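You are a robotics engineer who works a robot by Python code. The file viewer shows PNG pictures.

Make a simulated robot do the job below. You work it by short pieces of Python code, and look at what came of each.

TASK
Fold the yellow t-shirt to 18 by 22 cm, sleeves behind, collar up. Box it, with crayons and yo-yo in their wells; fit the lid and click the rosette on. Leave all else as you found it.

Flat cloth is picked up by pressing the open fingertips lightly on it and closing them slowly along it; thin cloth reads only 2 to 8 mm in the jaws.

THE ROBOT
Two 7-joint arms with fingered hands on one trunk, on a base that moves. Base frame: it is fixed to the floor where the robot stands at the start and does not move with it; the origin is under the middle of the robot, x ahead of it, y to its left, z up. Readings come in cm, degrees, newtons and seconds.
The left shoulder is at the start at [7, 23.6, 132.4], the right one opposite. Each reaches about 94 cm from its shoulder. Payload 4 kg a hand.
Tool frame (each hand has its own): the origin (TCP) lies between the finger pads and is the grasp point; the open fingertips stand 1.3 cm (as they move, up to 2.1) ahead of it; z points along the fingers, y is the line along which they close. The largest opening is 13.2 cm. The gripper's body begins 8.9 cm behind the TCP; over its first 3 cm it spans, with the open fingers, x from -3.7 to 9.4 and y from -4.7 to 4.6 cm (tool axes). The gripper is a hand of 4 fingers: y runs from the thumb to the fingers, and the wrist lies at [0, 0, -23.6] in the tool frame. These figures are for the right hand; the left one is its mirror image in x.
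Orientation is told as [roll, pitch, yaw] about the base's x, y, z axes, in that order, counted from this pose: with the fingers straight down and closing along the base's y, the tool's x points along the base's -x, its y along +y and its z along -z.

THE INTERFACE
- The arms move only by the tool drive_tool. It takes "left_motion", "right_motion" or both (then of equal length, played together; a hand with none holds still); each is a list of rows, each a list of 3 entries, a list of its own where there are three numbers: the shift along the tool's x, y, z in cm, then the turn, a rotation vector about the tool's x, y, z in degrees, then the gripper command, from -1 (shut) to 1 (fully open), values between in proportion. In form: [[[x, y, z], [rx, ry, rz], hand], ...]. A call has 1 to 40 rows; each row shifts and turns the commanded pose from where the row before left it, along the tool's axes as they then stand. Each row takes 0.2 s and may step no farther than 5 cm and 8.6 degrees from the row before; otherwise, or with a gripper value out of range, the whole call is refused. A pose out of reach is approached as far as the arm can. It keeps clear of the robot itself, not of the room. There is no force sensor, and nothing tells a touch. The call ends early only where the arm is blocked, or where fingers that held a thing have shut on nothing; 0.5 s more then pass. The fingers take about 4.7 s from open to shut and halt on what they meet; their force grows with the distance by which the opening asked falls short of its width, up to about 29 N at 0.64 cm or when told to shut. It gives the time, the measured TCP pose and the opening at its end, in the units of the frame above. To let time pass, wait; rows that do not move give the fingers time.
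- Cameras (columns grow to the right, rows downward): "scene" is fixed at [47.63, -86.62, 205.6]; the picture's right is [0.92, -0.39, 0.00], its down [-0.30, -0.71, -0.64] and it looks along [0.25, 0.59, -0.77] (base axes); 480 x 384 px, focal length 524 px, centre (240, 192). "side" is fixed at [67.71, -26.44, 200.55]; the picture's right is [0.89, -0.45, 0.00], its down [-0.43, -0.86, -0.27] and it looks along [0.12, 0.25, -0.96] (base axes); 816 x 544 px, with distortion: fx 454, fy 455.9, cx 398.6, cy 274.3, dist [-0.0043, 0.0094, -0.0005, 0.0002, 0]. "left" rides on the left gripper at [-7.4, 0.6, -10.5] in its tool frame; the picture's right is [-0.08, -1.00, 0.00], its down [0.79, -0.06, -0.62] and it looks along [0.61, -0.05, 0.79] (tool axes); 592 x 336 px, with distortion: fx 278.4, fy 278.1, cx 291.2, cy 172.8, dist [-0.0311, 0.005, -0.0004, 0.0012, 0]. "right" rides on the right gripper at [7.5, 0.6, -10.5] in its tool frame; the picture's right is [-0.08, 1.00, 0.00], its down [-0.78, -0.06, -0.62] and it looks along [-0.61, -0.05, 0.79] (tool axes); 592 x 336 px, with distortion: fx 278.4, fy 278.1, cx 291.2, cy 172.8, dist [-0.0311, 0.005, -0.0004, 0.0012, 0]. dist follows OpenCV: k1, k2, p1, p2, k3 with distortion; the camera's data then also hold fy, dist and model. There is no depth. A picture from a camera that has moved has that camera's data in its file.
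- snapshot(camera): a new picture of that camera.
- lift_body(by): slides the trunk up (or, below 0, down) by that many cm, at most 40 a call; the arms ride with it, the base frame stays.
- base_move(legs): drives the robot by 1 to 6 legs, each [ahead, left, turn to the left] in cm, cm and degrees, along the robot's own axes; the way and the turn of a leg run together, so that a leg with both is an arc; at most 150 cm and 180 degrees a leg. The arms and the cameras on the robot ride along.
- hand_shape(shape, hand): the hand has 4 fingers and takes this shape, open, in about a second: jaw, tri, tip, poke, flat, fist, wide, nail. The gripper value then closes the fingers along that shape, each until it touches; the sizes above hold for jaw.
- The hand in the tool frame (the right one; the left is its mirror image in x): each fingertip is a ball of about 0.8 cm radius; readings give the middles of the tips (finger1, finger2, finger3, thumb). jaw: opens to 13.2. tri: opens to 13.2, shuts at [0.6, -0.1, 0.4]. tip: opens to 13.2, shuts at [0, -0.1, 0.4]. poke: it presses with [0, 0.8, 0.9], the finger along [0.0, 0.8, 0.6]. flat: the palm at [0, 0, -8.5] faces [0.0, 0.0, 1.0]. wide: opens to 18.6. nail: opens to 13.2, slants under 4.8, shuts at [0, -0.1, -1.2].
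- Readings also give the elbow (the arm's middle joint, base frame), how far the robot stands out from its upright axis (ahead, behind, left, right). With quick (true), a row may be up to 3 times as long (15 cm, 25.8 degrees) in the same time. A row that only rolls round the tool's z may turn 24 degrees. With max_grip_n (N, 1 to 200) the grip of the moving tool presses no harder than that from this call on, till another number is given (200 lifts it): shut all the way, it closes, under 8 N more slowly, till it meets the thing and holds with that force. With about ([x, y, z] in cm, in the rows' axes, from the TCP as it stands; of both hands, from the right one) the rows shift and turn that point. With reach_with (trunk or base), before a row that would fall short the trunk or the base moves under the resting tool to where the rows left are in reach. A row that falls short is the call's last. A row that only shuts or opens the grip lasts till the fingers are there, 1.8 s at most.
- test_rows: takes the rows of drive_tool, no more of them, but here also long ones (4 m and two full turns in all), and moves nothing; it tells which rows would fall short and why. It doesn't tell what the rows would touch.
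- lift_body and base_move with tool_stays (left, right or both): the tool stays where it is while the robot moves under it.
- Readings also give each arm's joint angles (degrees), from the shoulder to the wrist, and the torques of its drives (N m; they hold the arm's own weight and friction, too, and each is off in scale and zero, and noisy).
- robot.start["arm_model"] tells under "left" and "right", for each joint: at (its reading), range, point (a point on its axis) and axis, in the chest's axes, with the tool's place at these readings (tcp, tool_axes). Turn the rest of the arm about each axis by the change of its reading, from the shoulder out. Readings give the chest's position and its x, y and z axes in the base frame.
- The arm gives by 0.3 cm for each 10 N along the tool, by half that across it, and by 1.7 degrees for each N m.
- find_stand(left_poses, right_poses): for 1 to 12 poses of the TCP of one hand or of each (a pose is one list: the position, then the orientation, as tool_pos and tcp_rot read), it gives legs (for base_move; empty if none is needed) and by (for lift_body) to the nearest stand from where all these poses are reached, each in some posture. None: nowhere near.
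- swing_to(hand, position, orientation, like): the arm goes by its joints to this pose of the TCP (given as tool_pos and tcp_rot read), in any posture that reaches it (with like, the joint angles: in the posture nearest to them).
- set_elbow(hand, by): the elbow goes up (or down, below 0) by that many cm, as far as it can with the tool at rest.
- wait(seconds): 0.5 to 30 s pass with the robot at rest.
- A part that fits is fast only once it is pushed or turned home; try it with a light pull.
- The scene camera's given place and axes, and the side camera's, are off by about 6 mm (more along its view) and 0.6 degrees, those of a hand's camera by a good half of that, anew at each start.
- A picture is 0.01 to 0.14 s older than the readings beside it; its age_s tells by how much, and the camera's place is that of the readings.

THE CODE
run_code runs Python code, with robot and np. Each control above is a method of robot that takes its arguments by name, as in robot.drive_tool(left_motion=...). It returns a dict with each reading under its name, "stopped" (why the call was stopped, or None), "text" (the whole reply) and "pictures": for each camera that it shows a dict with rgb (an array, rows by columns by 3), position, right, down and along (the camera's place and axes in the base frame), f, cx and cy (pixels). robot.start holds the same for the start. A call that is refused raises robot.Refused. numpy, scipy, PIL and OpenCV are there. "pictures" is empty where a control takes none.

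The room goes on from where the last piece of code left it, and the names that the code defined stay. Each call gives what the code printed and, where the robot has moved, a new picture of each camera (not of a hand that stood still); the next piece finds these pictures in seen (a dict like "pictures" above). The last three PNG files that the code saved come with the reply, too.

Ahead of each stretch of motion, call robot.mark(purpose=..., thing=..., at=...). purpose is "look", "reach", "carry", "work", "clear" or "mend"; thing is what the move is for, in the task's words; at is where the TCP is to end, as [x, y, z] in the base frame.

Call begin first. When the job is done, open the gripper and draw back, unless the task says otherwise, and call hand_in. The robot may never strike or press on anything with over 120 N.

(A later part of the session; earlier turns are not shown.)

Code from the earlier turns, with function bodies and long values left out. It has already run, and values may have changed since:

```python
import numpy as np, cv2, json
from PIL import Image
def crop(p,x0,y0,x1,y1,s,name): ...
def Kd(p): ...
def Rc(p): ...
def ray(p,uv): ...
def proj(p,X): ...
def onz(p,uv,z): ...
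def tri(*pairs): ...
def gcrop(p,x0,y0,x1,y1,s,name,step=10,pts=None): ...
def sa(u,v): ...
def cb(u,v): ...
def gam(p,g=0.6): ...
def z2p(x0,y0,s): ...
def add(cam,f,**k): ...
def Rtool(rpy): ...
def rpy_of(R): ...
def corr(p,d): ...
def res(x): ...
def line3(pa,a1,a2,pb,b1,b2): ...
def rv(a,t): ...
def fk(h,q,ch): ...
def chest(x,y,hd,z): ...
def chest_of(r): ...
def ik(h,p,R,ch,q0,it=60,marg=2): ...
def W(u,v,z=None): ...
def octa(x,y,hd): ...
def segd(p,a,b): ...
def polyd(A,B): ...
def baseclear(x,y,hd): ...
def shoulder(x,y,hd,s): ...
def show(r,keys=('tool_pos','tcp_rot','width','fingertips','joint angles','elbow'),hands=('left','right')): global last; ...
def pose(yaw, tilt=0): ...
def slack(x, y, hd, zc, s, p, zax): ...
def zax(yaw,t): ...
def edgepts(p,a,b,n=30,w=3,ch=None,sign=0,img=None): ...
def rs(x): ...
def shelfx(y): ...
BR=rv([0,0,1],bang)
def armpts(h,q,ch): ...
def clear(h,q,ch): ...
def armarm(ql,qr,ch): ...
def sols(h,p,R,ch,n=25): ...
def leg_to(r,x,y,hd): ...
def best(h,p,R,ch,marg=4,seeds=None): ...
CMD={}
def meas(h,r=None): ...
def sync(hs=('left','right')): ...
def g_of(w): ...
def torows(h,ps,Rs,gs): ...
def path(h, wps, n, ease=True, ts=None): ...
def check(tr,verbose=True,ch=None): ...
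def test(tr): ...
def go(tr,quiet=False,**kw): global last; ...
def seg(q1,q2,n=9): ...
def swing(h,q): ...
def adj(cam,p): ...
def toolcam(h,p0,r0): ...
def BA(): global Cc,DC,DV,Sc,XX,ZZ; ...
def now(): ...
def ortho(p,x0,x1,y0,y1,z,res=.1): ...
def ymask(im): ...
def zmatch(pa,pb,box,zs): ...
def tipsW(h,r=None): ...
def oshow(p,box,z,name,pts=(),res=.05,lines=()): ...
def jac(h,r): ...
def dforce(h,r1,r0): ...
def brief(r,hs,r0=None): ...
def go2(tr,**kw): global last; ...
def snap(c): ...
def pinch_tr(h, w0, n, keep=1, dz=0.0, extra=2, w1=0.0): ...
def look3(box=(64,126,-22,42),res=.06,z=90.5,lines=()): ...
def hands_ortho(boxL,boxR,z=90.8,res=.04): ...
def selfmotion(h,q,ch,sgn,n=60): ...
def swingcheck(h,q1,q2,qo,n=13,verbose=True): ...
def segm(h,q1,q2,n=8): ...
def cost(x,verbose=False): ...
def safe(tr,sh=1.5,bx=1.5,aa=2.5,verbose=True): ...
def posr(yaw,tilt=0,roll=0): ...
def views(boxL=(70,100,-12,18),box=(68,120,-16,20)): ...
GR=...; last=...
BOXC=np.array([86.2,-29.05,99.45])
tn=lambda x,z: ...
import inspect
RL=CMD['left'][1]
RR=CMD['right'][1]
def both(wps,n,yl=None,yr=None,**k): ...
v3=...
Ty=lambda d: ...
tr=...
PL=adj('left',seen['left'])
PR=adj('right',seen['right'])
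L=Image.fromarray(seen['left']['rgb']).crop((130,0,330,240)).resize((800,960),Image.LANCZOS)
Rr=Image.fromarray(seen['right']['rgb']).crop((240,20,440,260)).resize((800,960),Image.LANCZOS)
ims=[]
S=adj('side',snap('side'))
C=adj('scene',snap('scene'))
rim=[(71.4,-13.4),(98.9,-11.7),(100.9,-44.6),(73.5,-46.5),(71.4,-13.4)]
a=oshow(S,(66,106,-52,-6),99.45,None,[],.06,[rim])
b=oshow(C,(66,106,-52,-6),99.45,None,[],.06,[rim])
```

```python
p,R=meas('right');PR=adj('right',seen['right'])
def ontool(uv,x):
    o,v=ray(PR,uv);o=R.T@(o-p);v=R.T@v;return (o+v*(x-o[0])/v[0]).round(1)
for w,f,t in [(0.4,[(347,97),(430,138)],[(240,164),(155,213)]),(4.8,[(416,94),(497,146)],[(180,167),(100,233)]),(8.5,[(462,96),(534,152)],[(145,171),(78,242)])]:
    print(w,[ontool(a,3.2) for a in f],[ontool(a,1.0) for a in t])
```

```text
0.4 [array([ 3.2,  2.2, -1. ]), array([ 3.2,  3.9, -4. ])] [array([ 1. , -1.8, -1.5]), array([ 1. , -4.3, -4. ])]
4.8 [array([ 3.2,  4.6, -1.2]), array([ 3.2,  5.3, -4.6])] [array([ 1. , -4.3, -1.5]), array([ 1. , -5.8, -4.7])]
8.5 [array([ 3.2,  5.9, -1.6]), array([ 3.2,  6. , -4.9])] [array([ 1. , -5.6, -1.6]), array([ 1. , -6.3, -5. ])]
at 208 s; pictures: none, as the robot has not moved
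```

```python
def handpts(h,p,R,w):
    sx=1 if h=='right' else -1;W=[0.4,4.8,8.5,13.2];I=lambda a:np.interp(w,W,a)
    F=[(w/2+.8,.5),(I([2.2,4.6,5.9,7.2]),I([-1,-1.2,-1.6,-1.9])),(I([3.9,5.3,6.,6.6]),I([-4,-4.6,-4.9,-5.2])),(3.4,-9.5)]
    T=[(-w/2-1,.4),(I([-1.8,-4.3,-5.6,-7.3]),-1.6),(I([-4.3,-5.8,-6.3,-7.2]),I([-4,-4.7,-5,-5.2])),(-3.4,-9.5)]
    o=[]
    for C,xs in((F,(-2.3,0,2.3)),(T,(0,))):
        for x in xs:
            for k in range(3):
                for t in np.linspace(0,1,4):
                    y,z=np.array(C[k])*(1-t)+np.array(C[k+1])*t;o.append([x*sx,y,z,[.8,.95,1.15,1.2][k]*(1-t)+[.8,.95,1.15,1.2][k+1]*t])
    for x in(-2.7,0,2.7):
        for y in(-3.6,0,3.6):
            for z in(-9.9,-12): o.append([x*sx,y,z,1.])
    for x in(4,6,8.2):
        for y in(-1.2,.6,2.4): o.append([x*sx,y,-10.1,1.2])
    o=np.array(o);return np.c_[p+o[:,:3]@R.T,o[:,3]]
def boxd(l,lo,hi): 
    d=np.maximum(np.array(lo)-l,l-np.array(hi));return np.linalg.norm(np.maximum(d,0),axis=1)+np.minimum(d.max(1),0)
def wallclear(o):
    l=(o[:,:3]-BOXC)@BR;a,b=13.8,16.6
    B={'front':([-a,-b,-10],[-a+.35,b,0]),'back':([a-.35,-b,-10],[a,b,0]),'left':([-a,b-.35,-10],[a,b,0]),'right':([-a,-b,-10],[a,-b+.35,0]),'insert':([-a,-b,-10],[a,-6.7,-3.35])}
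    return {k:round(float((boxd(l,*v)-o[:,3]).min()),1) for k,v in B.items()}
def inbox(tr):
    for h in tr:
        cs=[wallclear(handpts(h,p,R,(g+1)*6.6)) for p,R,g in zip(*tr[h])]
        print(h,{k:min(c[k] for c in cs) for k in cs[0]})
def simchain(segs):
    # dry run of several segments by the model only
    ch=chest_of(last);Q={h:np.array(last[h+'_joint angles'],float) for h in('left','right')};c0=dict(CMD);g0=dict(GR)
    for f in segs:
        tr=f();out={}
        n=len(list(tr.values())[0][0]);A=[]
        for i in range(n):
            for h in tr:
                Q[h],e=ik(h,tr[h][0][i],tr[h][1][i],ch,Q[h],marg=1.5);out.setdefault(h,[]).append([e,*clear(h,Q[h],ch)])
            A.append(armarm(Q['left'],Q['right'],ch))
        for h in tr:
            o=np.array(out[h]);rows=torows(h,*tr[h])
            print(h,'err %.1f shelf %.1f ymax %.1f'%(o[:,0].max(),o[:,1].min(),o[:,3].max()),Q[h].round(0),'step %.1f %.1f'%(max(np.linalg.norm(a[0]) for a in rows),max(np.linalg.norm(a[1]) for a in rows)))
            CMD[h]=(np.array(tr[h][0][-1]),tr[h][1][-1]);GR[h]=float(tr[h][2][-1])
        inbox(tr);print('armarm',min(A));print('--')
    CMD.update(c0);GR.update(g0)
RL2=pose(90,-3);RR2=pose(90,1.5)
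print(RL2[:,2],RR2[:,2],RL[:,2],RR[:,2])
s1=lambda:{'left':path('left',[((98.8,7.0,96),Ty(4)@RL2,7.5),((98.6,7.0,91.75),Ty(-1)@RL2,7.0)],8),'right':path('right',[((98.8,-5.2,96),Ty(4)@RR2,7.5),((98.6,-5.2,91.75),Ty(-1)@RR2,7.0)],8)}
s2=lambda:{h:pinch_tr(h,7.0,13,keep=1) for h in('left','right')}
Rz=lambda d:rv([0,0,1],np.radians(d))
def pair(x,y,z,yaw=0,tilt=0,lean=0,w=None):
    d=Rz(yaw)@[0,6.1,0];c=np.array([x,y,z]);Lx=rv([1,0,0],np.radians(lean))
    return (c+d,Rz(yaw)@Ty(tilt)@Lx@RL2,w),(c-d,Rz(yaw)@Ty(tilt)@Lx@RR2,w)
def pairs(W,n,**k):
    P=[pair(*w) for w in W];return {'left':path('left',[p[0] for p in P],n,**k),'right':path('right',[p[1] for p in P],n,**k)}
s3=lambda:pairs([(94.5,.9,96.5),(91,.9,102)],6)
s4=lambda:pairs([(85,.9,108),(81,0,117),(78.5,-6,123.5,1),(76,-18,123.5,3,0,1),(74.8,-24.9,118,3.5,0,2),(74.8,-24.9,111,3.5,0,3)],18)
s5=lambda:pairs([(77.5,-24.7,107.3,3.5,4,3),(85,-24.3,104,3.5,12,3),(90,-24,98.5,3.5,18,3),(91.8,-23.9,93.8,3.5,20,3)],12)
simchain([s1,s2,s3,s4,s5])
```

```text
[-0.   -0.05 -1.  ] [ 0.    0.03 -1.  ] [ 0.02 -0.08 -1.  ] [-0.   -0.02 -1.  ]
left err 0.0 shelf 3.5 ymax 17.7 [  88.   -4. -142.   27.  -58.   47.  -67.] step 1.5 2.3
right err 0.0 shelf 4.9 ymax -0.4 [  87.  -18. -130.   25.  -66.   35.  -16.] step 1.5 2.1
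left {'front': 26.6, 'back': 15.6, 'left': 15.6, 'right': 48.3, 'insert': 39.1}
right {'front': 20.5, 'back': 1.1, 'left': 1.1, 'right': 29.7, 'insert': 20.7}
armarm -0.7
--
left err 0.0 shelf 5.6 ymax 17.5 [  93.    7. -128.   47.  -62.   30.  -66.] step 0.3 0.0
right err 0.0 shelf 6.6 ymax -0.5 [  89.  -11. -117.   42.  -69.   20.  -11.] step 0.3 0.0
left {'front': 25.7, 'back': 15.6, 'left': 15.6, 'right': 48.3, 'insert': 39.1}
right {'front': 19.4, 'back': 1.0, 'left': 1.0, 'right': 29.7, 'insert': 20.7}
armarm -0.5
--
left err 0.0 shelf 5.1 ymax 18.6 [ 106.   20. -121.   72.  -69.   24.  -60.] step 2.3 0.5
right err 0.0 shelf 6.4 ymax -0.8 [  99.   -4. -107.   63.  -77.   16.    0.] step 2.3 0.5
left {'front': 23.6, 'back': 15.9, 'left': 15.8, 'right': 48.4, 'insert': 39.1}
right {'front': 16.5, 'back': 3.0, 'left': 2.4, 'right': 30.0, 'insert': 21.3}
armarm 2.2
--
left err 0.0 shelf 8.4 ymax 23.3 [ 119.   11. -102.  119.  -70.   22.   -0.] step 4.4 0.8
right err 0.1 shelf 9.2 ymax -0.8 [109.  39. -88. 142. -82.  17.  34.] step 4.4 0.8
left {'front': 10.4, 'back': 18.6, 'left': 10.7, 'right': 26.4, 'insert': 20.2}
right {'front': 10.2, 'back': 9.9, 'left': 4.9, 'right': 15.9, 'insert': 13.8}
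armarm 3.5
--
left err 0.0 shelf 17.8 ymax 12.4 [ 101.    1. -121.   95.  -53.  -11.  -16.] step 2.7 2.6
right err 0.1 shelf 11.5 ymax -26.5 [  90.   40. -109.  119.  -71.  -30.    6.] step 2.7 2.6
left {'front': 7.6, 'back': 3.7, 'left': 1.8, 'right': 23.6, 'insert': 14.1}
right {'front': 7.5, 'back': 3.7, 'left': 14.4, 'right': 5.2, 'insert': 1.6}
armarm 3.7
--
at 208 s; pictures: none, as the robot has not moved
```

```python
def simstand(st,segs,z=133.06,dz=0):
    global last
    keep=last;l2=dict(last);c=chest(*st,z);l2['chest position']=c[0];l2['chest axes']=c[1].T
    for h in('left','right'):
        q=np.array(last[h+'_joint angles'],float);c0=last['robot x, y, heading']
        for t in np.linspace(.2,1,5):
            q,e=ik(h,*CMD[h],chest(*(np.array(c0)*(1-t)+np.array(st)*t),z),q,marg=1.5)
        l2[h+'_joint angles']=q
    last=l2
    try: simchain(segs)
    finally: last=keep
RL2=pose(90,-4.5);RR2=pose(90,1.)
s1=lambda:{'left':path('left',[((98.6,7.0,96),Ty(4)@RL2,7.0),((98.1,7.0,91.75),Ty(0)@RL2,6.4)],8),'right':path('right',[((98.6,-5.2,96),Ty(4)@RR2,7.0),((98.1,-5.2,91.75),Ty(0)@RR2,6.4)],8)}
s2=lambda:{h:pinch_tr(h,6.4,13,keep=1) for h in('left','right')}
s4=lambda:pairs([(86,.9,108),(83,0,117),(81,-6,122.5,1),(78,-18,122.5,3,0,2),(76,-24.9,117,3.5,0,3),(75,-24.9,111,3.5,0,4)],18)
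s5=lambda:pairs([(77.5,-24.7,107.3,3.5,4,4),(85,-24.3,104,3.5,12,4),(90,-24,98.5,3.5,18,4),(91.8,-23.9,93.8,3.5,20,4)],12)
for st in[(39.1,-32.8,22.4),(41,-31,22.4),(42.5,-31.5,22.4)]:
    print('=====',st,baseclear(*st));simstand(st,[s1,s2,s3,s4,s5])
```

```text
===== (39.1, -32.8, 22.4) 4.243563606784593
left err 0.0 shelf 3.7 ymax 17.8 [  90.   -0. -136.   33.  -58.   41.  -68.] step 1.5 2.3
right err 0.0 shelf 5.1 ymax -0.4 [  87.  -18. -129.   27.  -67.   32.  -15.] step 1.5 2.1
left {'front': 26.6, 'back': 15.9, 'left': 15.8, 'right': 48.6, 'insert': 39.1}
right {'front': 20.4, 'back': 1.1, 'left': 1.1, 'right': 29.8, 'insert': 20.9}
armarm 0.6
--
left err 0.0 shelf 5.8 ymax 17.8 [  93.    9. -128.   50.  -60.   30.  -65.] step 0.2 0.0
right err 0.0 shelf 7.1 ymax -0.4 [  89.  -12. -118.   42.  -69.   20.  -10.] step 0.2 0.0
left {'front': 25.6, 'back': 15.9, 'left': 15.8, 'right': 48.6, 'insert': 39.1}
right {'front': 19.1, 'back': 1.1, 'left': 1.1, 'right': 29.8, 'insert': 20.9}
armarm 0.7
--
left err 0.0 shelf 5.2 ymax 18.6 [ 106.   21. -122.   72.  -67.   26.  -61.] step 2.3 0.0
right err 0.0 shelf 6.5 ymax -0.7 [  99.   -6. -108.   61.  -77.   17.   -1.] step 2.3 0.0
left {'front': 23.7, 'back': 16.1, 'left': 15.8, 'right': 48.6, 'insert': 39.1}
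right {'front': 16.5, 'back': 3.2, 'left': 2.5, 'right': 30.1, 'insert': 21.4}
armarm 2.6
--
left err 0.0 shelf 8.2 ymax 22.4 [ 117.   12. -100.  119.  -72.   21.   -1.] step 4.1 1.0
right err 0.0 shelf 9.1 ymax -0.7 [115.  40. -96. 142. -76.  17.  34.] step 4.1 1.0
left {'front': 10.4, 'back': 18.5, 'left': 10.6, 'right': 26.4, 'insert': 20.2}
right {'front': 10.2, 'back': 9.8, 'left': 4.9, 'right': 15.9, 'insert': 13.8}
armarm 3.8
--
left err 0.0 shelf 17.7 ymax 12.9 [  99.    2. -119.   95.  -54.  -12.  -17.] step 2.7 2.5
right err 0.0 shelf 11.6 ymax -26.6 [  95.   38. -115.  120.  -66.  -28.    6.] step 2.7 2.5
left {'front': 7.6, 'back': 3.7, 'left': 1.8, 'right': 23.7, 'insert': 14.2}
right {'front': 7.5, 'back': 3.7, 'left': 14.4, 'right': 5.1, 'insert': 1.6}
armarm 4.0
--
===== (41, -31, 22.4) 1.8516241029276017
left err 0.0 shelf 3.5 ymax 20.0 [  92.    6. -129.   47.  -59.   31.  -64.] step 1.5 2.3
right err 0.0 shelf 4.4 ymax -0.4 [  90.   -8. -119.   46.  -67.   19.   -9.] step 1.5 2.1
left {'front': 26.6, 'back': 15.9, 'left': 15.8, 'right': 48.6, 'insert': 39.1}
right {'front': 20.4, 'back': 1.1, 'left': 1.1, 'right': 29.8, 'insert': 20.9}
armarm 2.5
--
left err 0.0 shelf 5.1 ymax 17.8 [  94.   13. -125.   60.  -59.   24.  -61.] step 0.2 0.0
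right err 0.0 shelf 5.7 ymax -0.7 [  90.   -5. -115.   56.  -68.   14.   -4.] step 0.2 0.0
left {'front': 25.6, 'back': 15.9, 'left': 15.8, 'right': 48.6, 'insert': 39.1}
right {'front': 19.1, 'back': 1.1, 'left': 1.1, 'right': 29.8, 'insert': 20.9}
armarm 2.6
--
left err 0.0 shelf 5.1 ymax 21.5 [ 107.   23. -120.   79.  -67.   23.  -56.] step 2.3 0.0
right err 0.0 shelf 6.1 ymax -0.7 [ 100.   -1. -107.   71.  -76.   15.    5.] step 2.3 0.0
left {'front': 23.7, 'back': 16.1, 'left': 15.8, 'right': 48.6, 'insert': 39.1}
right {'front': 16.5, 'back': 3.2, 'left': 2.5, 'right': 30.1, 'insert': 21.4}
armarm 3.6
--
left err 0.0 shelf 8.2 ymax 24.9 [117.  10. -99. 122. -72.  21.   4.] step 4.1 1.0
right err 1.8 shelf 9.1 ymax -0.7 [109.  40. -88. 142. -82.  20.  34.] step 4.1 1.0
left {'front': 10.4, 'back': 18.5, 'left': 10.6, 'right': 26.4, 'insert': 20.2}
right {'front': 10.2, 'back': 9.8, 'left': 4.9, 'right': 15.9, 'insert': 13.8}
armarm 2.9
--
left err 0.0 shelf 17.4 ymax 13.6 [  99.    1. -119.   98.  -55.  -14.  -13.] step 2.7 2.5
right err 1.8 shelf 10.2 ymax -26.1 [  89.   42. -109.  124.  -72.  -32.    7.] step 2.7 2.5
left {'front': 7.6, 'back': 3.7, 'left': 1.8, 'right': 23.7, 'insert': 14.2}
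right {'front': 7.5, 'back': 3.7, 'left': 14.4, 'right': 5.1, 'insert': 1.6}
armarm 2.9
--
===== (42.5, -31.5, 22.4) 1.7367862274943868
left err 0.0 shelf 3.3 ymax 20.8 [  94.   10. -127.   54.  -59.   28.  -63.] step 1.5 2.3
right err 0.0 shelf 4.2 ymax -0.4 [  90.   -8. -117.   49.  -68.   17.   -7.] step 1.5 2.1
left {'front': 26.6, 'back': 15.9, 'left': 15.8, 'right': 48.6, 'insert': 39.1}
right {'front': 20.4, 'back': 1.1, 'left': 1.1, 'right': 29.8, 'insert': 20.9}
armarm 3.1
--
left err 0.0 shelf 4.9 ymax 18.3 [  95.   16. -125.   65.  -59.   22.  -60.] step 0.2 0.0
right err 0.0 shelf 5.5 ymax -0.7 [  90.   -6. -114.   58.  -68.   13.   -1.] step 0.2 0.0
left {'front': 25.6, 'back': 15.9, 'left': 15.8, 'right': 48.6, 'insert': 39.1}
right {'front': 19.1, 'back': 1.1, 'left': 1.1, 'right': 29.8, 'insert': 20.9}
armarm 3.1
--
left err 0.0 shelf 5.0 ymax 22.2 [ 107.   26. -120.   83.  -67.   22.  -55.] step 2.3 0.0
right err 0.0 shelf 6.0 ymax -0.7 [ 100.   -2. -106.   73.  -76.   14.    8.] step 2.3 0.0
left {'front': 23.7, 'back': 16.1, 'left': 15.8, 'right': 48.6, 'insert': 39.1}
right {'front': 16.5, 'back': 3.2, 'left': 2.5, 'right': 30.1, 'insert': 21.4}
armarm 3.9
--
left err 0.0 shelf 8.2 ymax 25.3 [118.  12. -99. 125. -71.  21.   6.] step 4.1 1.0
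right err 2.4 shelf 9.1 ymax -0.7 [108.  37. -87. 142. -82.  21.  37.] step 4.1 1.0
left {'front': 10.4, 'back': 18.5, 'left': 10.6, 'right': 26.4, 'insert': 20.2}
right {'front': 10.2, 'back': 9.8, 'left': 4.9, 'right': 15.9, 'insert': 13.8}
armarm 2.4
--
left err 0.0 shelf 17.2 ymax 13.8 [ 100.    2. -119.  101.  -55.  -15.  -11.] step 2.7 2.5
right err 2.3 shelf 8.4 ymax -25.6 [  89.   40. -110.  126.  -73.  -32.   12.] step 2.7 2.5
left {'front': 7.6, 'back': 3.7, 'left': 1.8, 'right': 23.7, 'insert': 14.2}
right {'front': 7.5, 'back': 3.7, 'left': 14.4, 'right': 5.1, 'insert': 1.6}
armarm 2.5
--
at 208 s; pictures: none, as the robot has not moved
```

```python
st=(41.2,-31.5,23.0);print(baseclear(*st))
robot.mark(purpose='reach',thing='yellow t-shirt',at=[98.1,0.9,91.75])
r=robot.base_move(legs=[leg_to(last,*st)],tool_stays='both');last=r;print(r['stopped'],r['robot x, y, heading'],r['chest position'],r['left_joint angles'],r['right_joint angles'],r['right_elbow'],r['left_elbow'])
sync();print(CMD['left'][0],CMD['right'][0])
s4=lambda:pairs([(86,.9,108,0,-2),(83,0,117,0,-4),(81,-6,122.5,1,-5),(78,-18,122.5,3,-7,2),(76,-24.9,117,3.5,-8,3),(75,-24.9,111,3.5,-8,4)],18)
s5=lambda:pairs([(77.5,-24.7,107.3,3.5,-3,4),(85,-24.3,104,3.5,9,4),(90,-24,98.5,3.5,17,4),(91.8,-23.9,93.8,3.5,20,4)],12)
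simchain([s1,s2,s3,s4,s5])
```

```text
2.1775615783101068
None [41.44, -31.42, 23.4] [41.89, -31.1, 133.06] [104.0, 21.1, -118.8, 73.8, -56.5, 15.7, -56.8] [101.7, -4.0, -113.6, 64.1, -74.2, 8.9, 1.5] [86.2, -32.09, 138.91] [64.7, 14.99, 139.71]
[ 99.38   6.91 101.46] [ 99.39  -5.38 101.47]
left err 0.0 shelf 3.5 ymax 19.7 [  93.    6. -129.   47.  -60.   31.  -65.] step 1.5 2.3
right err 0.0 shelf 4.3 ymax -0.5 [  90.   -7. -118.   48.  -68.   18.   -8.] step 1.5 2.1
left {'front': 26.6, 'back': 15.9, 'left': 15.7, 'right': 48.5, 'insert': 39.1}
right {'front': 20.4, 'back': 1.1, 'left': 1.1, 'right': 29.8, 'insert': 20.9}
armarm 2.6
--
left err 0.0 shelf 5.1 ymax 17.8 [  95.   13. -125.   60.  -60.   24.  -61.] step 0.2 0.0
right err 0.0 shelf 5.6 ymax -0.7 [  90.   -4. -115.   57.  -68.   14.   -3.] step 0.2 0.0
left {'front': 25.6, 'back': 15.9, 'left': 15.8, 'right': 48.6, 'insert': 39.1}
right {'front': 19.1, 'back': 1.1, 'left': 1.1, 'right': 29.8, 'insert': 20.9}
armarm 2.6
--
left err 0.0 shelf 5.1 ymax 21.3 [ 107.   23. -120.   79.  -67.   23.  -56.] step 2.3 0.0
right err 0.0 shelf 6.0 ymax -0.7 [ 100.   -0. -106.   72.  -76.   14.    6.] step 2.3 0.0
left {'front': 23.7, 'back': 16.1, 'left': 15.8, 'right': 48.6, 'insert': 39.1}
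right {'front': 16.5, 'back': 3.2, 'left': 2.5, 'right': 30.1, 'insert': 21.4}
armarm 3.7
--
left err 0.0 shelf 8.1 ymax 23.7 [ 117.    8. -101.  115.  -72.   30.   -2.] step 4.1 1.1
right err 0.2 shelf 8.9 ymax -0.7 [104.  45. -84. 142. -82.  23.  31.] step 4.1 1.2
left {'front': 10.5, 'back': 18.5, 'left': 10.8, 'right': 26.5, 'insert': 20.3}
right {'front': 10.3, 'back': 9.8, 'left': 4.9, 'right': 16.0, 'insert': 13.9}
armarm 3.7
--
left err 0.0 shelf 17.4 ymax 12.8 [ 101.   -0. -120.   98.  -54.  -13.  -13.] step 2.7 3.9
right err 0.2 shelf 9.6 ymax -26.6 [  88.   43. -108.  125.  -73.  -32.    9.] step 2.7 3.9
left {'front': 7.6, 'back': 3.7, 'left': 1.8, 'right': 23.7, 'insert': 14.2}
right {'front': 7.5, 'back': 3.7, 'left': 14.4, 'right': 5.1, 'insert': 1.6}
armarm 3.8
--
at 210 s; pictures: scene, right, left, side
```

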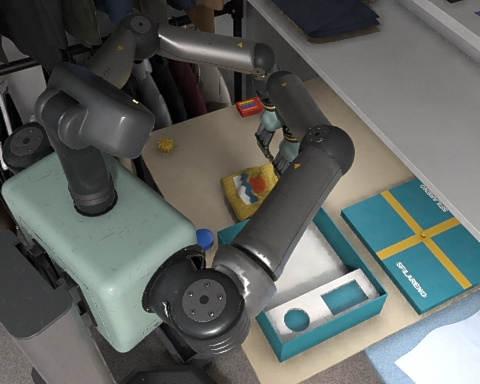

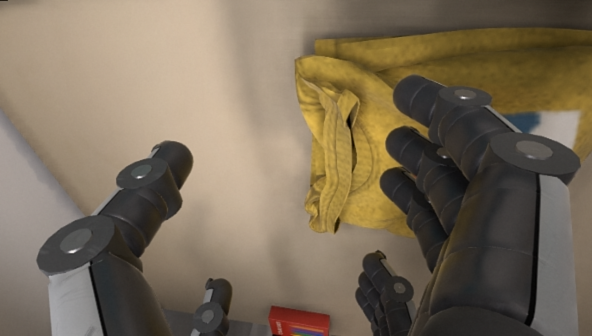

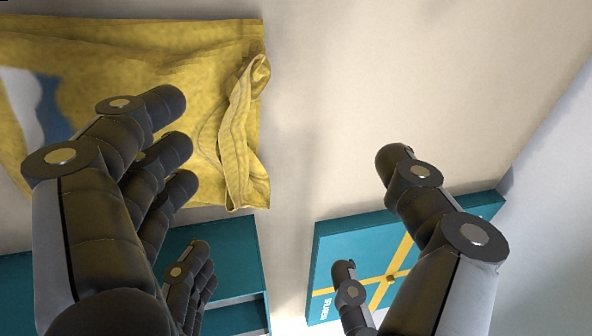

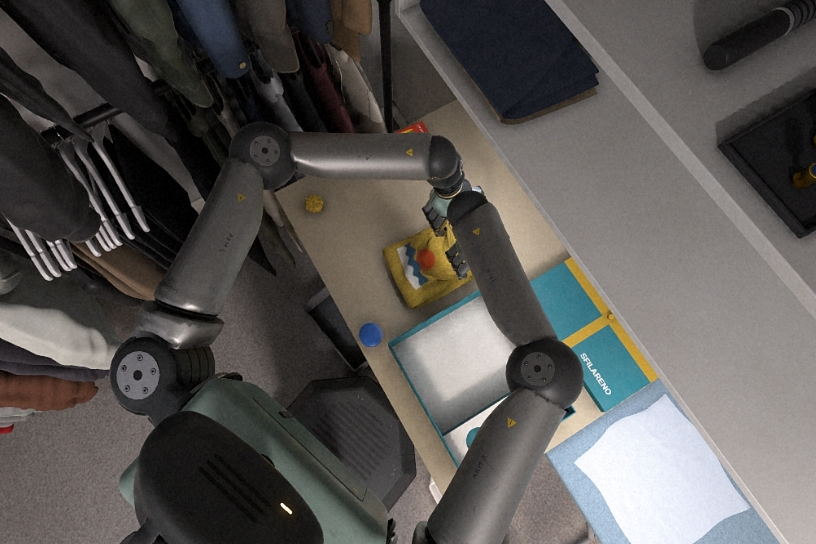

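```python
r0=last
tr={'left':path('left',[((98.6,7.0,96),Ty(3.5)@RL2,7.0),((98.1,7.0,91.75),Ty(-2)@RL2,6.4)],8),'right':path('right',[((98.6,-5.1,96),Ty(3.5)@RR2,7.0),((98.2,-5.1,91.75),Ty(-2)@RR2,6.4)],8)}
inbox(tr)
if safe(tr,bx=.5,aa=1.5):
    robot.mark(purpose='reach',thing='yellow t-shirt',at=[98.1,0.9,91.75])
    r=go2(tr);brief(r,['left','right'],r0);print(r['right_elbow'],r['left_elbow']);print(tipsW('left'),tipsW('right'))
```

```text
left {'front': 26.7, 'back': 15.9, 'left': 15.7, 'right': 48.5, 'insert': 39.1}
right {'front': 20.5, 'back': 1.1, 'left': 1.1, 'right': 29.9, 'insert': 20.9}
left err 0.0 shelf,box [ 3.2 15.2] ymax 19.7 qend [  92.    2. -132.   41.  -61.   36.  -66.] step 1.5 2.4
right err 0.0 shelf,box [4.  0.2] ymax -0.5 qend [  89.   -9. -119.   44.  -68.   22.  -11.] step 1.5 2.2
arm-arm 1.7 | every row is in reach | NOT OK
at 210 s; pictures: scene, side
```

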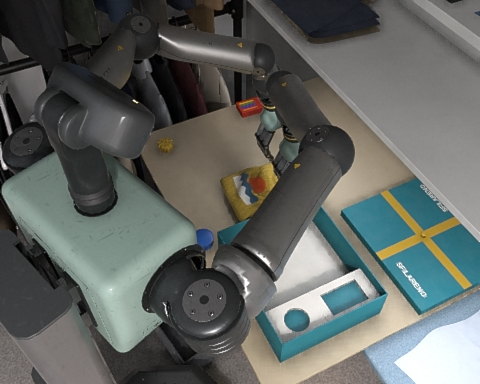

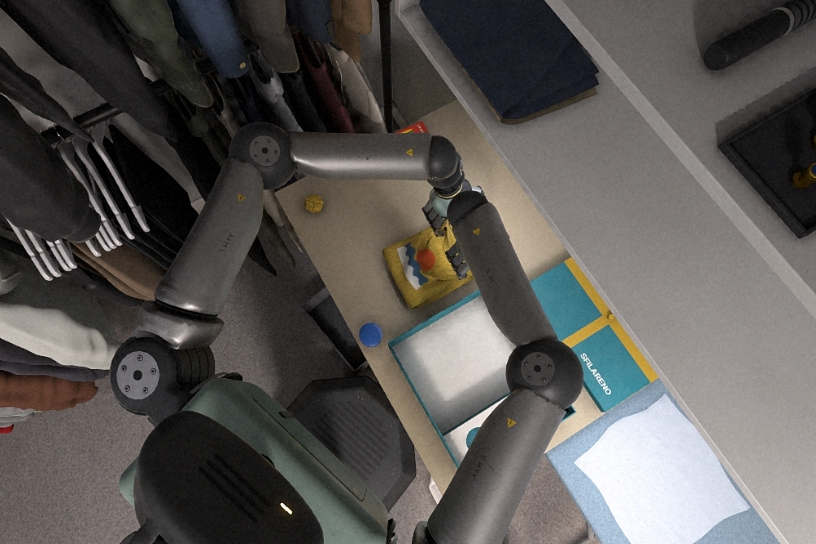

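```python
RL2=pose(90,-7.5);RR2=pose(90,-2)
tr={'left':path('left',[((98.6,6.9,96),Ty(3.5)@RL2,7.0),((98.1,6.9,91.75),Ty(-2)@RL2,6.4)],8),'right':path('right',[((98.6,-5.1,96),Ty(3.5)@RR2,7.0),((98.2,-5.1,91.75),Ty(-2)@RR2,6.4)],8)}
inbox(tr)
if safe(tr,bx=.5,aa=1.2):
    robot.mark(purpose='reach',thing='yellow t-shirt',at=[98.1,0.9,91.75])
    r=go2(tr);brief(r,['left','right'],r0);print(r['right_elbow'],r['left_elbow']);print(tipsW('left'),tipsW('right'))
```

```text
left {'front': 26.8, 'back': 16.0, 'left': 15.6, 'right': 48.5, 'insert': 38.9}
right {'front': 20.6, 'back': 1.5, 'left': 1.6, 'right': 30.4, 'insert': 21.6}
left err 0.0 shelf,box [ 3.2 15.7] ymax 19.8 qend [  91.    3. -132.   40.  -60.   39.  -67.] step 1.5 2.6
right err 0.0 shelf,box [4.4 0.6] ymax 1.1 qend [  89.  -14. -123.   35.  -71.   27.  -13.] step 1.5 2.2
arm-arm 1.0 | every row is in reach | NOT OK
at 210 s; pictures: scene, side
```

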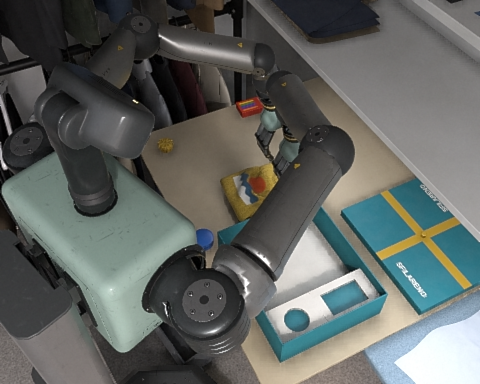

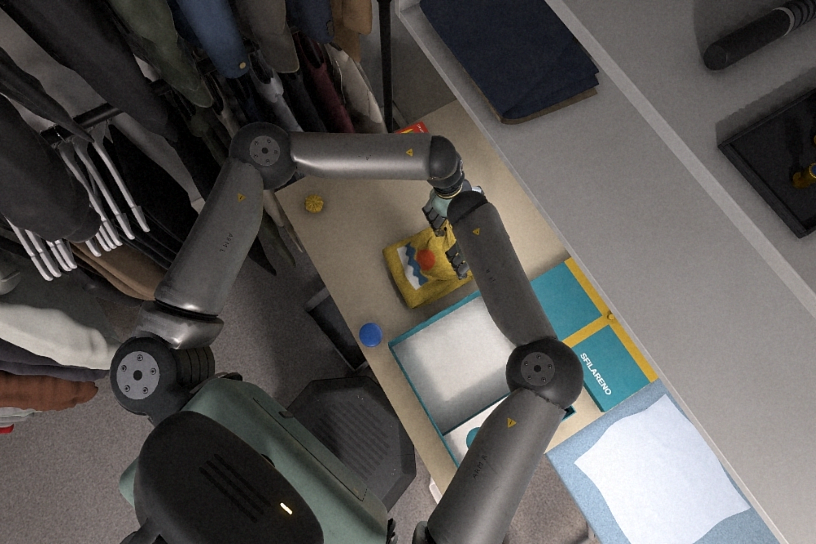

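```python
RL2=pose(90,-5.5);RR2=pose(90,-.5)
tr={'left':path('left',[((98.6,7.0,96),Ty(4)@RL2,7.0),((98.0,7.0,91.75),Ty(-1)@RL2,6.4)],8),'right':path('right',[((98.6,-5.15,96),Ty(4)@RR2,7.0),((98.1,-5.15,91.75),Ty(-1)@RR2,6.4)],8)}
inbox(tr)
if safe(tr,bx=.3,aa=1.2):
    robot.mark(purpose='reach',thing='yellow t-shirt',at=[98.1,0.9,91.75])
    r=go2(tr);brief(r,['left','right'],r0);print(r['right_elbow'],r['left_elbow']);print(tipsW('left'),tipsW('right'))
```

```text
left {'front': 26.6, 'back': 16.0, 'left': 15.7, 'right': 48.5, 'insert': 39.0}
right {'front': 20.5, 'back': 1.3, 'left': 1.3, 'right': 30.1, 'insert': 21.2}
left err 0.0 shelf,box [ 3.4 15.5] ymax 19.8 qend [  92.    4. -130.   44.  -60.   34.  -66.] step 1.5 2.3
right err 0.0 shelf,box [4.4 0.4] ymax -0.1 qend [  89.  -10. -120.   42.  -69.   22.  -10.] step 1.5 2.1
arm-arm 1.7 | every row is in reach | OK
left cmdz 91.75 d [-0.03 -0.05  0.39] w 6.18 f2 [0.   3.93 0.45] th [ 0.03 -4.09  0.45] tipz [91.77 91.62] F [-0. -2.  9.]
right cmdz 91.75 d [-0.08  0.02  0.46] w 6.36 f2 [-0.02  3.97  0.38] th [-0.02 -4.22  0.28] tipz [91.93 91.83] F [-0. -0.  8.]
[84.99, -29.6, 131.91] [70.19, 7.37, 133.01]
[[ 94.07   9.16  91.5 ]
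 [ 94.03   6.9   91.77]
 [ 94.11   4.63  91.92]
 [102.05   6.89  91.62]] [[ 94.05  -7.51  91.82]
 [ 94.04  -5.12  91.93]
 [ 94.14  -2.83  91.82]
 [102.23  -5.1   91.83]]
at 212 s; pictures: scene, right, left, side
```

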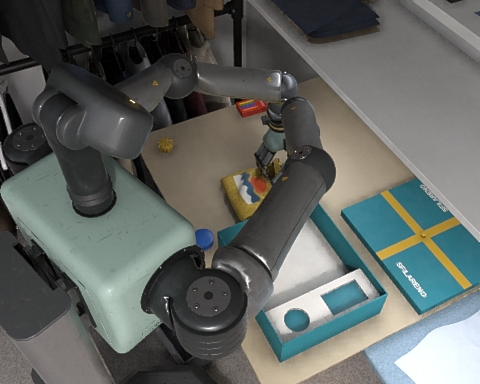

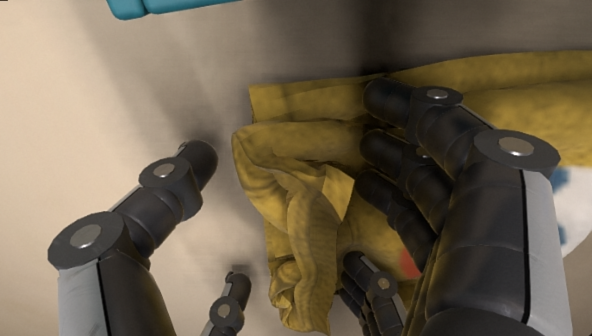

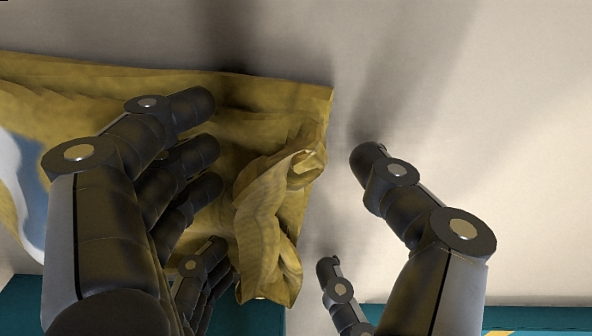

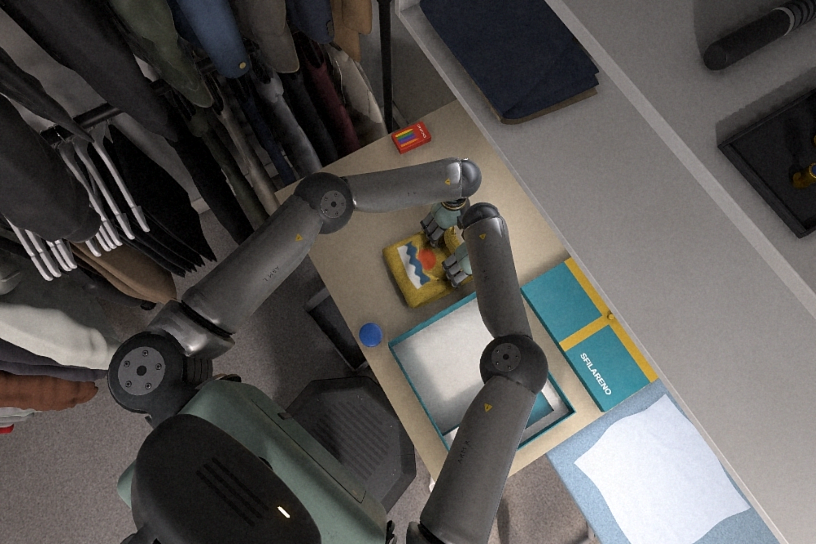

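```python
def pinch2(h,R2,ws,ts,dzs):
    p,R=CMD[h];F=p+R@[0,6.4/2+.8,.5];ps=[];Rs=[]
    for w,t,dz in zip(ws,ts,dzs):
        Rn=Ty(t)@R2;ps.append(F+[0,0,dz]-Rn@[0,max(w,.5)/2+.8,.5]);Rs.append(Rn)
    return np.array(ps),Rs,np.array([g_of(w) for w in ws])
ws=[5.9,5.4,4.9,4.4,3.9,3.4,2.9,2.4,1.9,1.4,.9,.4,0,0,0]
tl=[-2,-3.5,-4.5,-5,-5,-5,-5,-4.5,-4,-3.5,-3,-2.5,-2,-2,-2];trr=[-2,-3.5,-5,-6,-6,-6,-6,-5,-4.5,-4,-3,-2.5,-2,-2,-2]
dz=[0,-.05,-.1,-.1,-.1,-.1,-.1,-.1,-.1,-.1,-.1,-.1,-.1,-.1,-.1]
tr={'left':pinch2('left',RL2,ws,tl,dz),'right':pinch2('right',RR2,ws,trr,dz)}
inbox(tr)
ch=chest_of(last)
for h in tr:
    q=np.array(last[h+'_joint angles'],float);e=[]
    for p,R in zip(*tr[h][:2]): q,_=ik(h,p,R,ch,q,marg=1.5);e.append(round(q[3]))
    print(h,e)
print(last['left_joint angles'],last['right_joint angles'])
ok=safe(tr,bx=-.1,aa=.5)
```

```text
left {'front': 25.7, 'back': 16.0, 'left': 15.8, 'right': 48.6, 'insert': 39.1}
right {'front': 19.4, 'back': 0.8, 'left': 0.8, 'right': 30.1, 'insert': 21.1}
left [41, 38, 36, 36, 37, 39, 40, 43, 46, 49, 51, 53, 54, 54, 54]
right [40, 38, 35, 34, 35, 36, 37, 41, 43, 45, 47, 49, 50, 50, 50]
[92.9, 5.3, -128.9, 46.0, -60.7, 33.1, -65.5] [90.5, -8.9, -119.5, 45.1, -68.5, 22.0, -9.1]
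left err 0.0 shelf,box [ 4.9 15.4] ymax 18.0 qend [  93.   10. -126.   54.  -61.   29.  -64.] step 0.3 1.5
right err 0.0 shelf,box [5.6 0. ] ymax 0.4 qend [  90.   -8. -117.   50.  -69.   19.   -6.] step 0.3 1.5
arm-arm 0.3 | every row is in reach | NOT OK
at 212 s; pictures: scene, side
```

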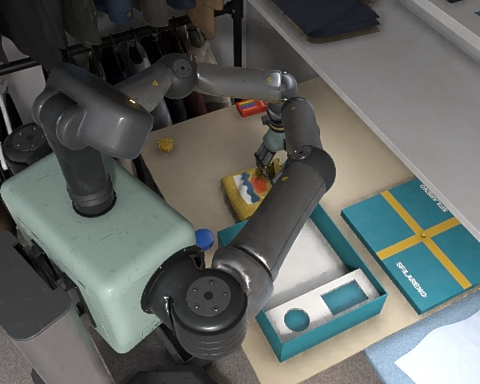

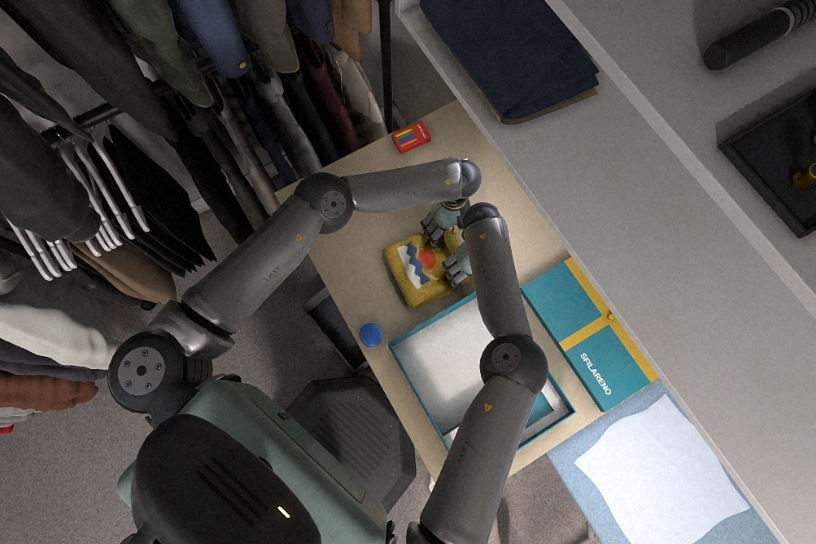

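```python
tl=[-2,-3,-4,-4.5,-4.5,-4.5,-4.5,-4.5,-4,-3.5,-3,-2.5,-2,-2,-2];trr=[-2,-3.3,-4.5,-5.4,-5.4,-5.4,-5.4,-5,-4.5,-4,-3,-2.5,-2,-2,-2]
tr={'left':pinch2('left',RL2,ws,tl,dz),'right':pinch2('right',RR2,ws,trr,dz)}
if safe(tr,bx=-.1,aa=.3):
    robot.mark(purpose='reach',thing='yellow t-shirt',at=[95,0.9,91.7])
    r=go2(tr,max_grip_n=14);brief(r,['left','right'],r0);print(r['right_elbow'],r['left_elbow']);print(tipsW('left'),tipsW('right'))
```

```text
left err 0.0 shelf,box [ 4.9 15.4] ymax 18.0 qend [  93.   10. -126.   54.  -61.   29.  -64.] step 0.3 1.0
right err 0.0 shelf,box [5.6 0.1] ymax 0.3 qend [  90.   -8. -117.   50.  -69.   19.   -6.] step 0.3 1.3
arm-arm 0.6 | every row is in reach | OK
left cmdz 91.68 d [-0.1  -0.06  0.46] w 0.3 f2 [-0.03  1.12  0.43] th [ 0.03 -1.52  0.37] tipz [91.75 91.72] F [-1.  1.  9.]
right cmdz 91.68 d [-0.04  0.07  0.51] w 0.93 f2 [0.   1.53 0.25] th [-0.01 -1.76  0.37] tipz [92.   91.75] F [ 1. -0.  7.]
[85.81, -30.61, 132.19] [68.31, 11.01, 131.28]
[[94.47  9.11 91.33]
 [93.83  6.92 91.75]
 [94.68  4.61 91.91]
 [96.47  6.88 91.72]] [[94.74 -7.41 91.58]
 [93.58 -5.09 92.  ]
 [94.05 -2.82 91.57]
 [96.86 -5.06 91.75]]
at 216 s; pictures: scene, right, left, side
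```

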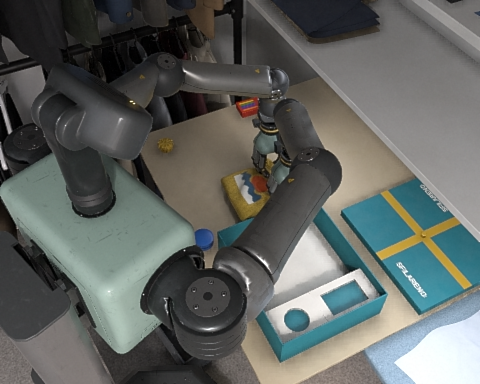

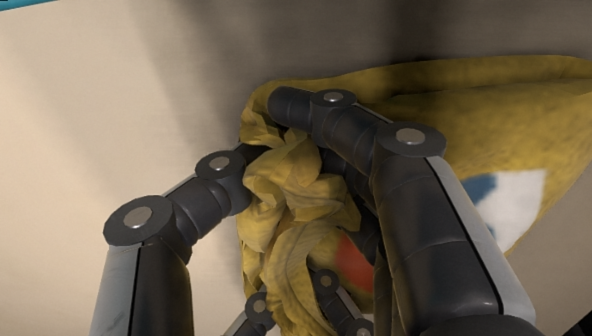

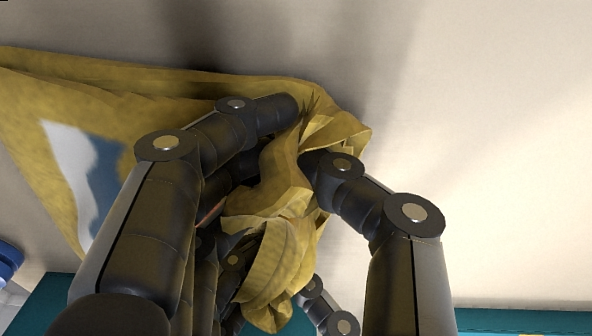

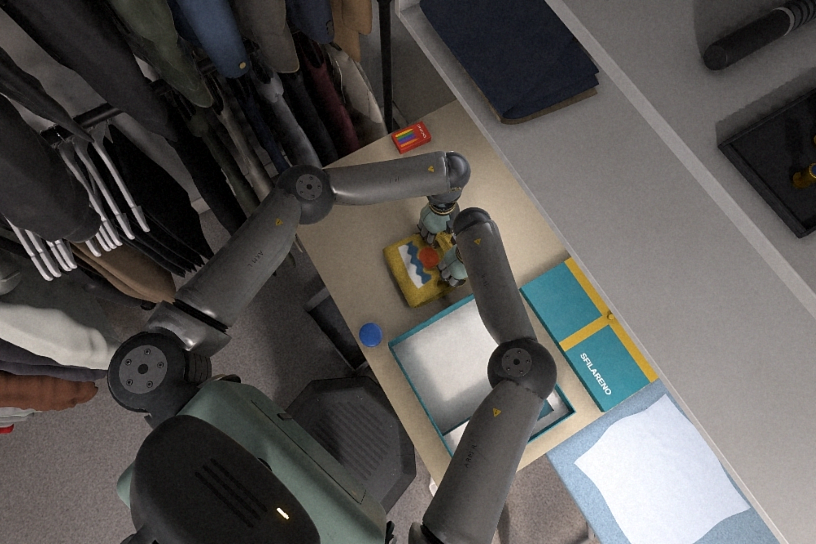

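```python
def pair(x,y,z,yaw=0,tilt=0,lean=0,w=None):
    d=Rz(yaw)@[0,6.075,0];c=np.array([x,y,z]);Lx=rv([1,0,0],np.radians(lean))
    return (c+d,Rz(yaw)@Ty(tilt)@Lx@RL2,w),(c-d,Rz(yaw)@Ty(tilt)@Lx@RR2,w)
print(CMD['left'][0],CMD['right'][0])
tr=pairs([(94.3,.92,96,0,0),(91.3,.92,101.3,0,0)],6)
if safe(tr,bx=.3,aa=1.5):
    robot.mark(purpose='carry',thing='yellow t-shirt',at=[91.3,0.9,101.3])
    r=go2(tr);brief(r,['left','right'],r0);print(r['right_elbow'],r['left_elbow'])
```

```text
[95.06  7.   91.68] [95.16 -5.15 91.68]
left err 0.0 shelf,box [ 4.4 15.9] ymax 21.9 qend [  97.   24. -105.   73.  -78.   15.  -64.] step 2.1 0.9
right err 0.0 shelf,box [6.4 1.6] ymax -0.3 qend [ 100.   -3. -108.   68.  -77.   16.    4.] step 2.1 0.9
arm-arm 3.8 | every row is in reach | OK
left cmdz 101.30 d [-0.14 -0.05  0.04] w 0.15 f2 [0.04 1.1  0.52] th [-0.04 -1.11  0.38] tipz [100.82 100.96] F [0. 2. 2.]
right cmdz 101.30 d [-0.08  0.    0.04] w 0.3 f2 [0.02 1.55 0.51] th [ 0.06 -0.9   0.21] tipz [100.83 101.13] F [-0. -0.  1.]
[86.3, -32.8, 140.41] [63.4, 16.6, 139.2]
at 223 s; pictures: scene, right, left, side
```

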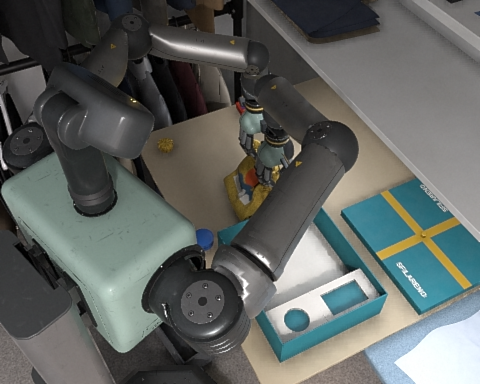

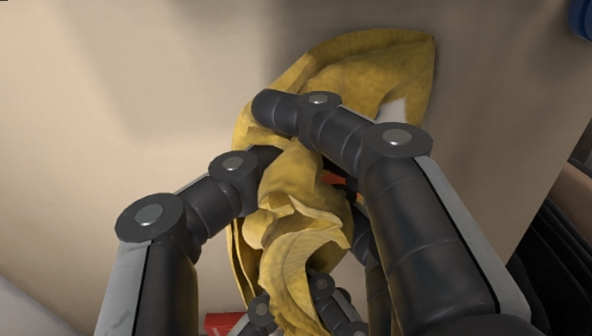

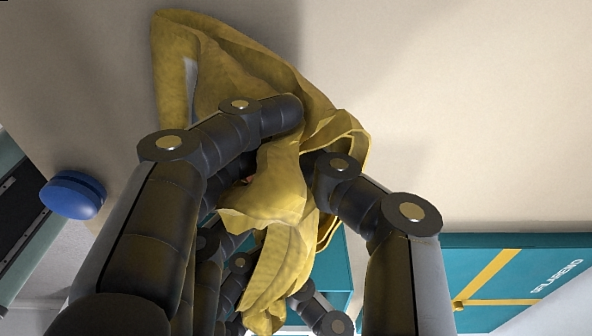

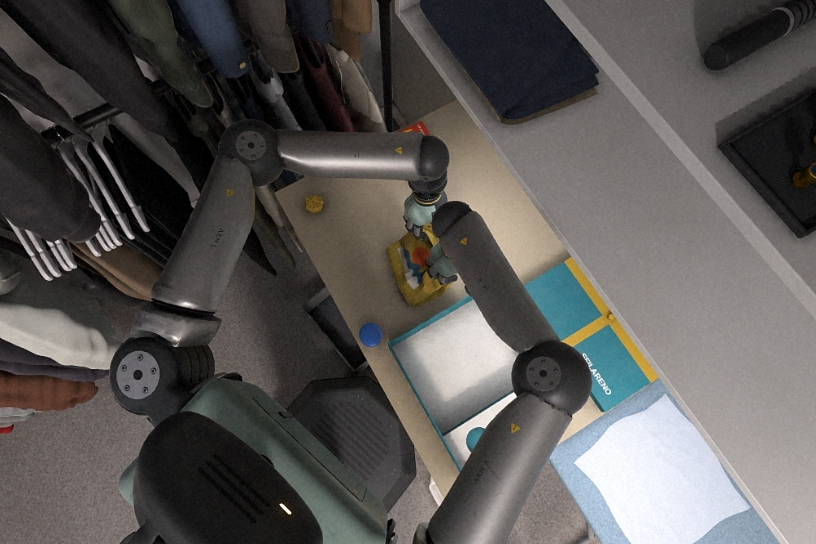

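```python
L=Image.fromarray(seen['left']['rgb']).crop((140,0,400,336)).resize((780,1008),Image.LANCZOS)
Rr=Image.fromarray(seen['right']['rgb']).crop((190,0,450,336)).resize((780,1008),Image.LANCZOS)
Image.fromarray(np.hstack([np.array(L),np.array(Rr)])).save('a.png')
Image.fromarray(seen['scene']['rgb']).crop((200,120,320,230)).resize((960,880),Image.LANCZOS).save('b.png')
print(last['left_fingertips'],last['right_fingertips'])
```

```text
[[-2.29, 0.11, 0.4], [0.04, 1.1, 0.52], [2.25, -0.16, 0.33], [-0.04, -1.11, 0.38]] [[2.29, -0.49, 0.14], [0.02, 1.55, 0.51], [-2.37, 0.41, 0.39], [0.06, -0.9, 0.21]]
at 223 s; pictures: a.png, b.png
```

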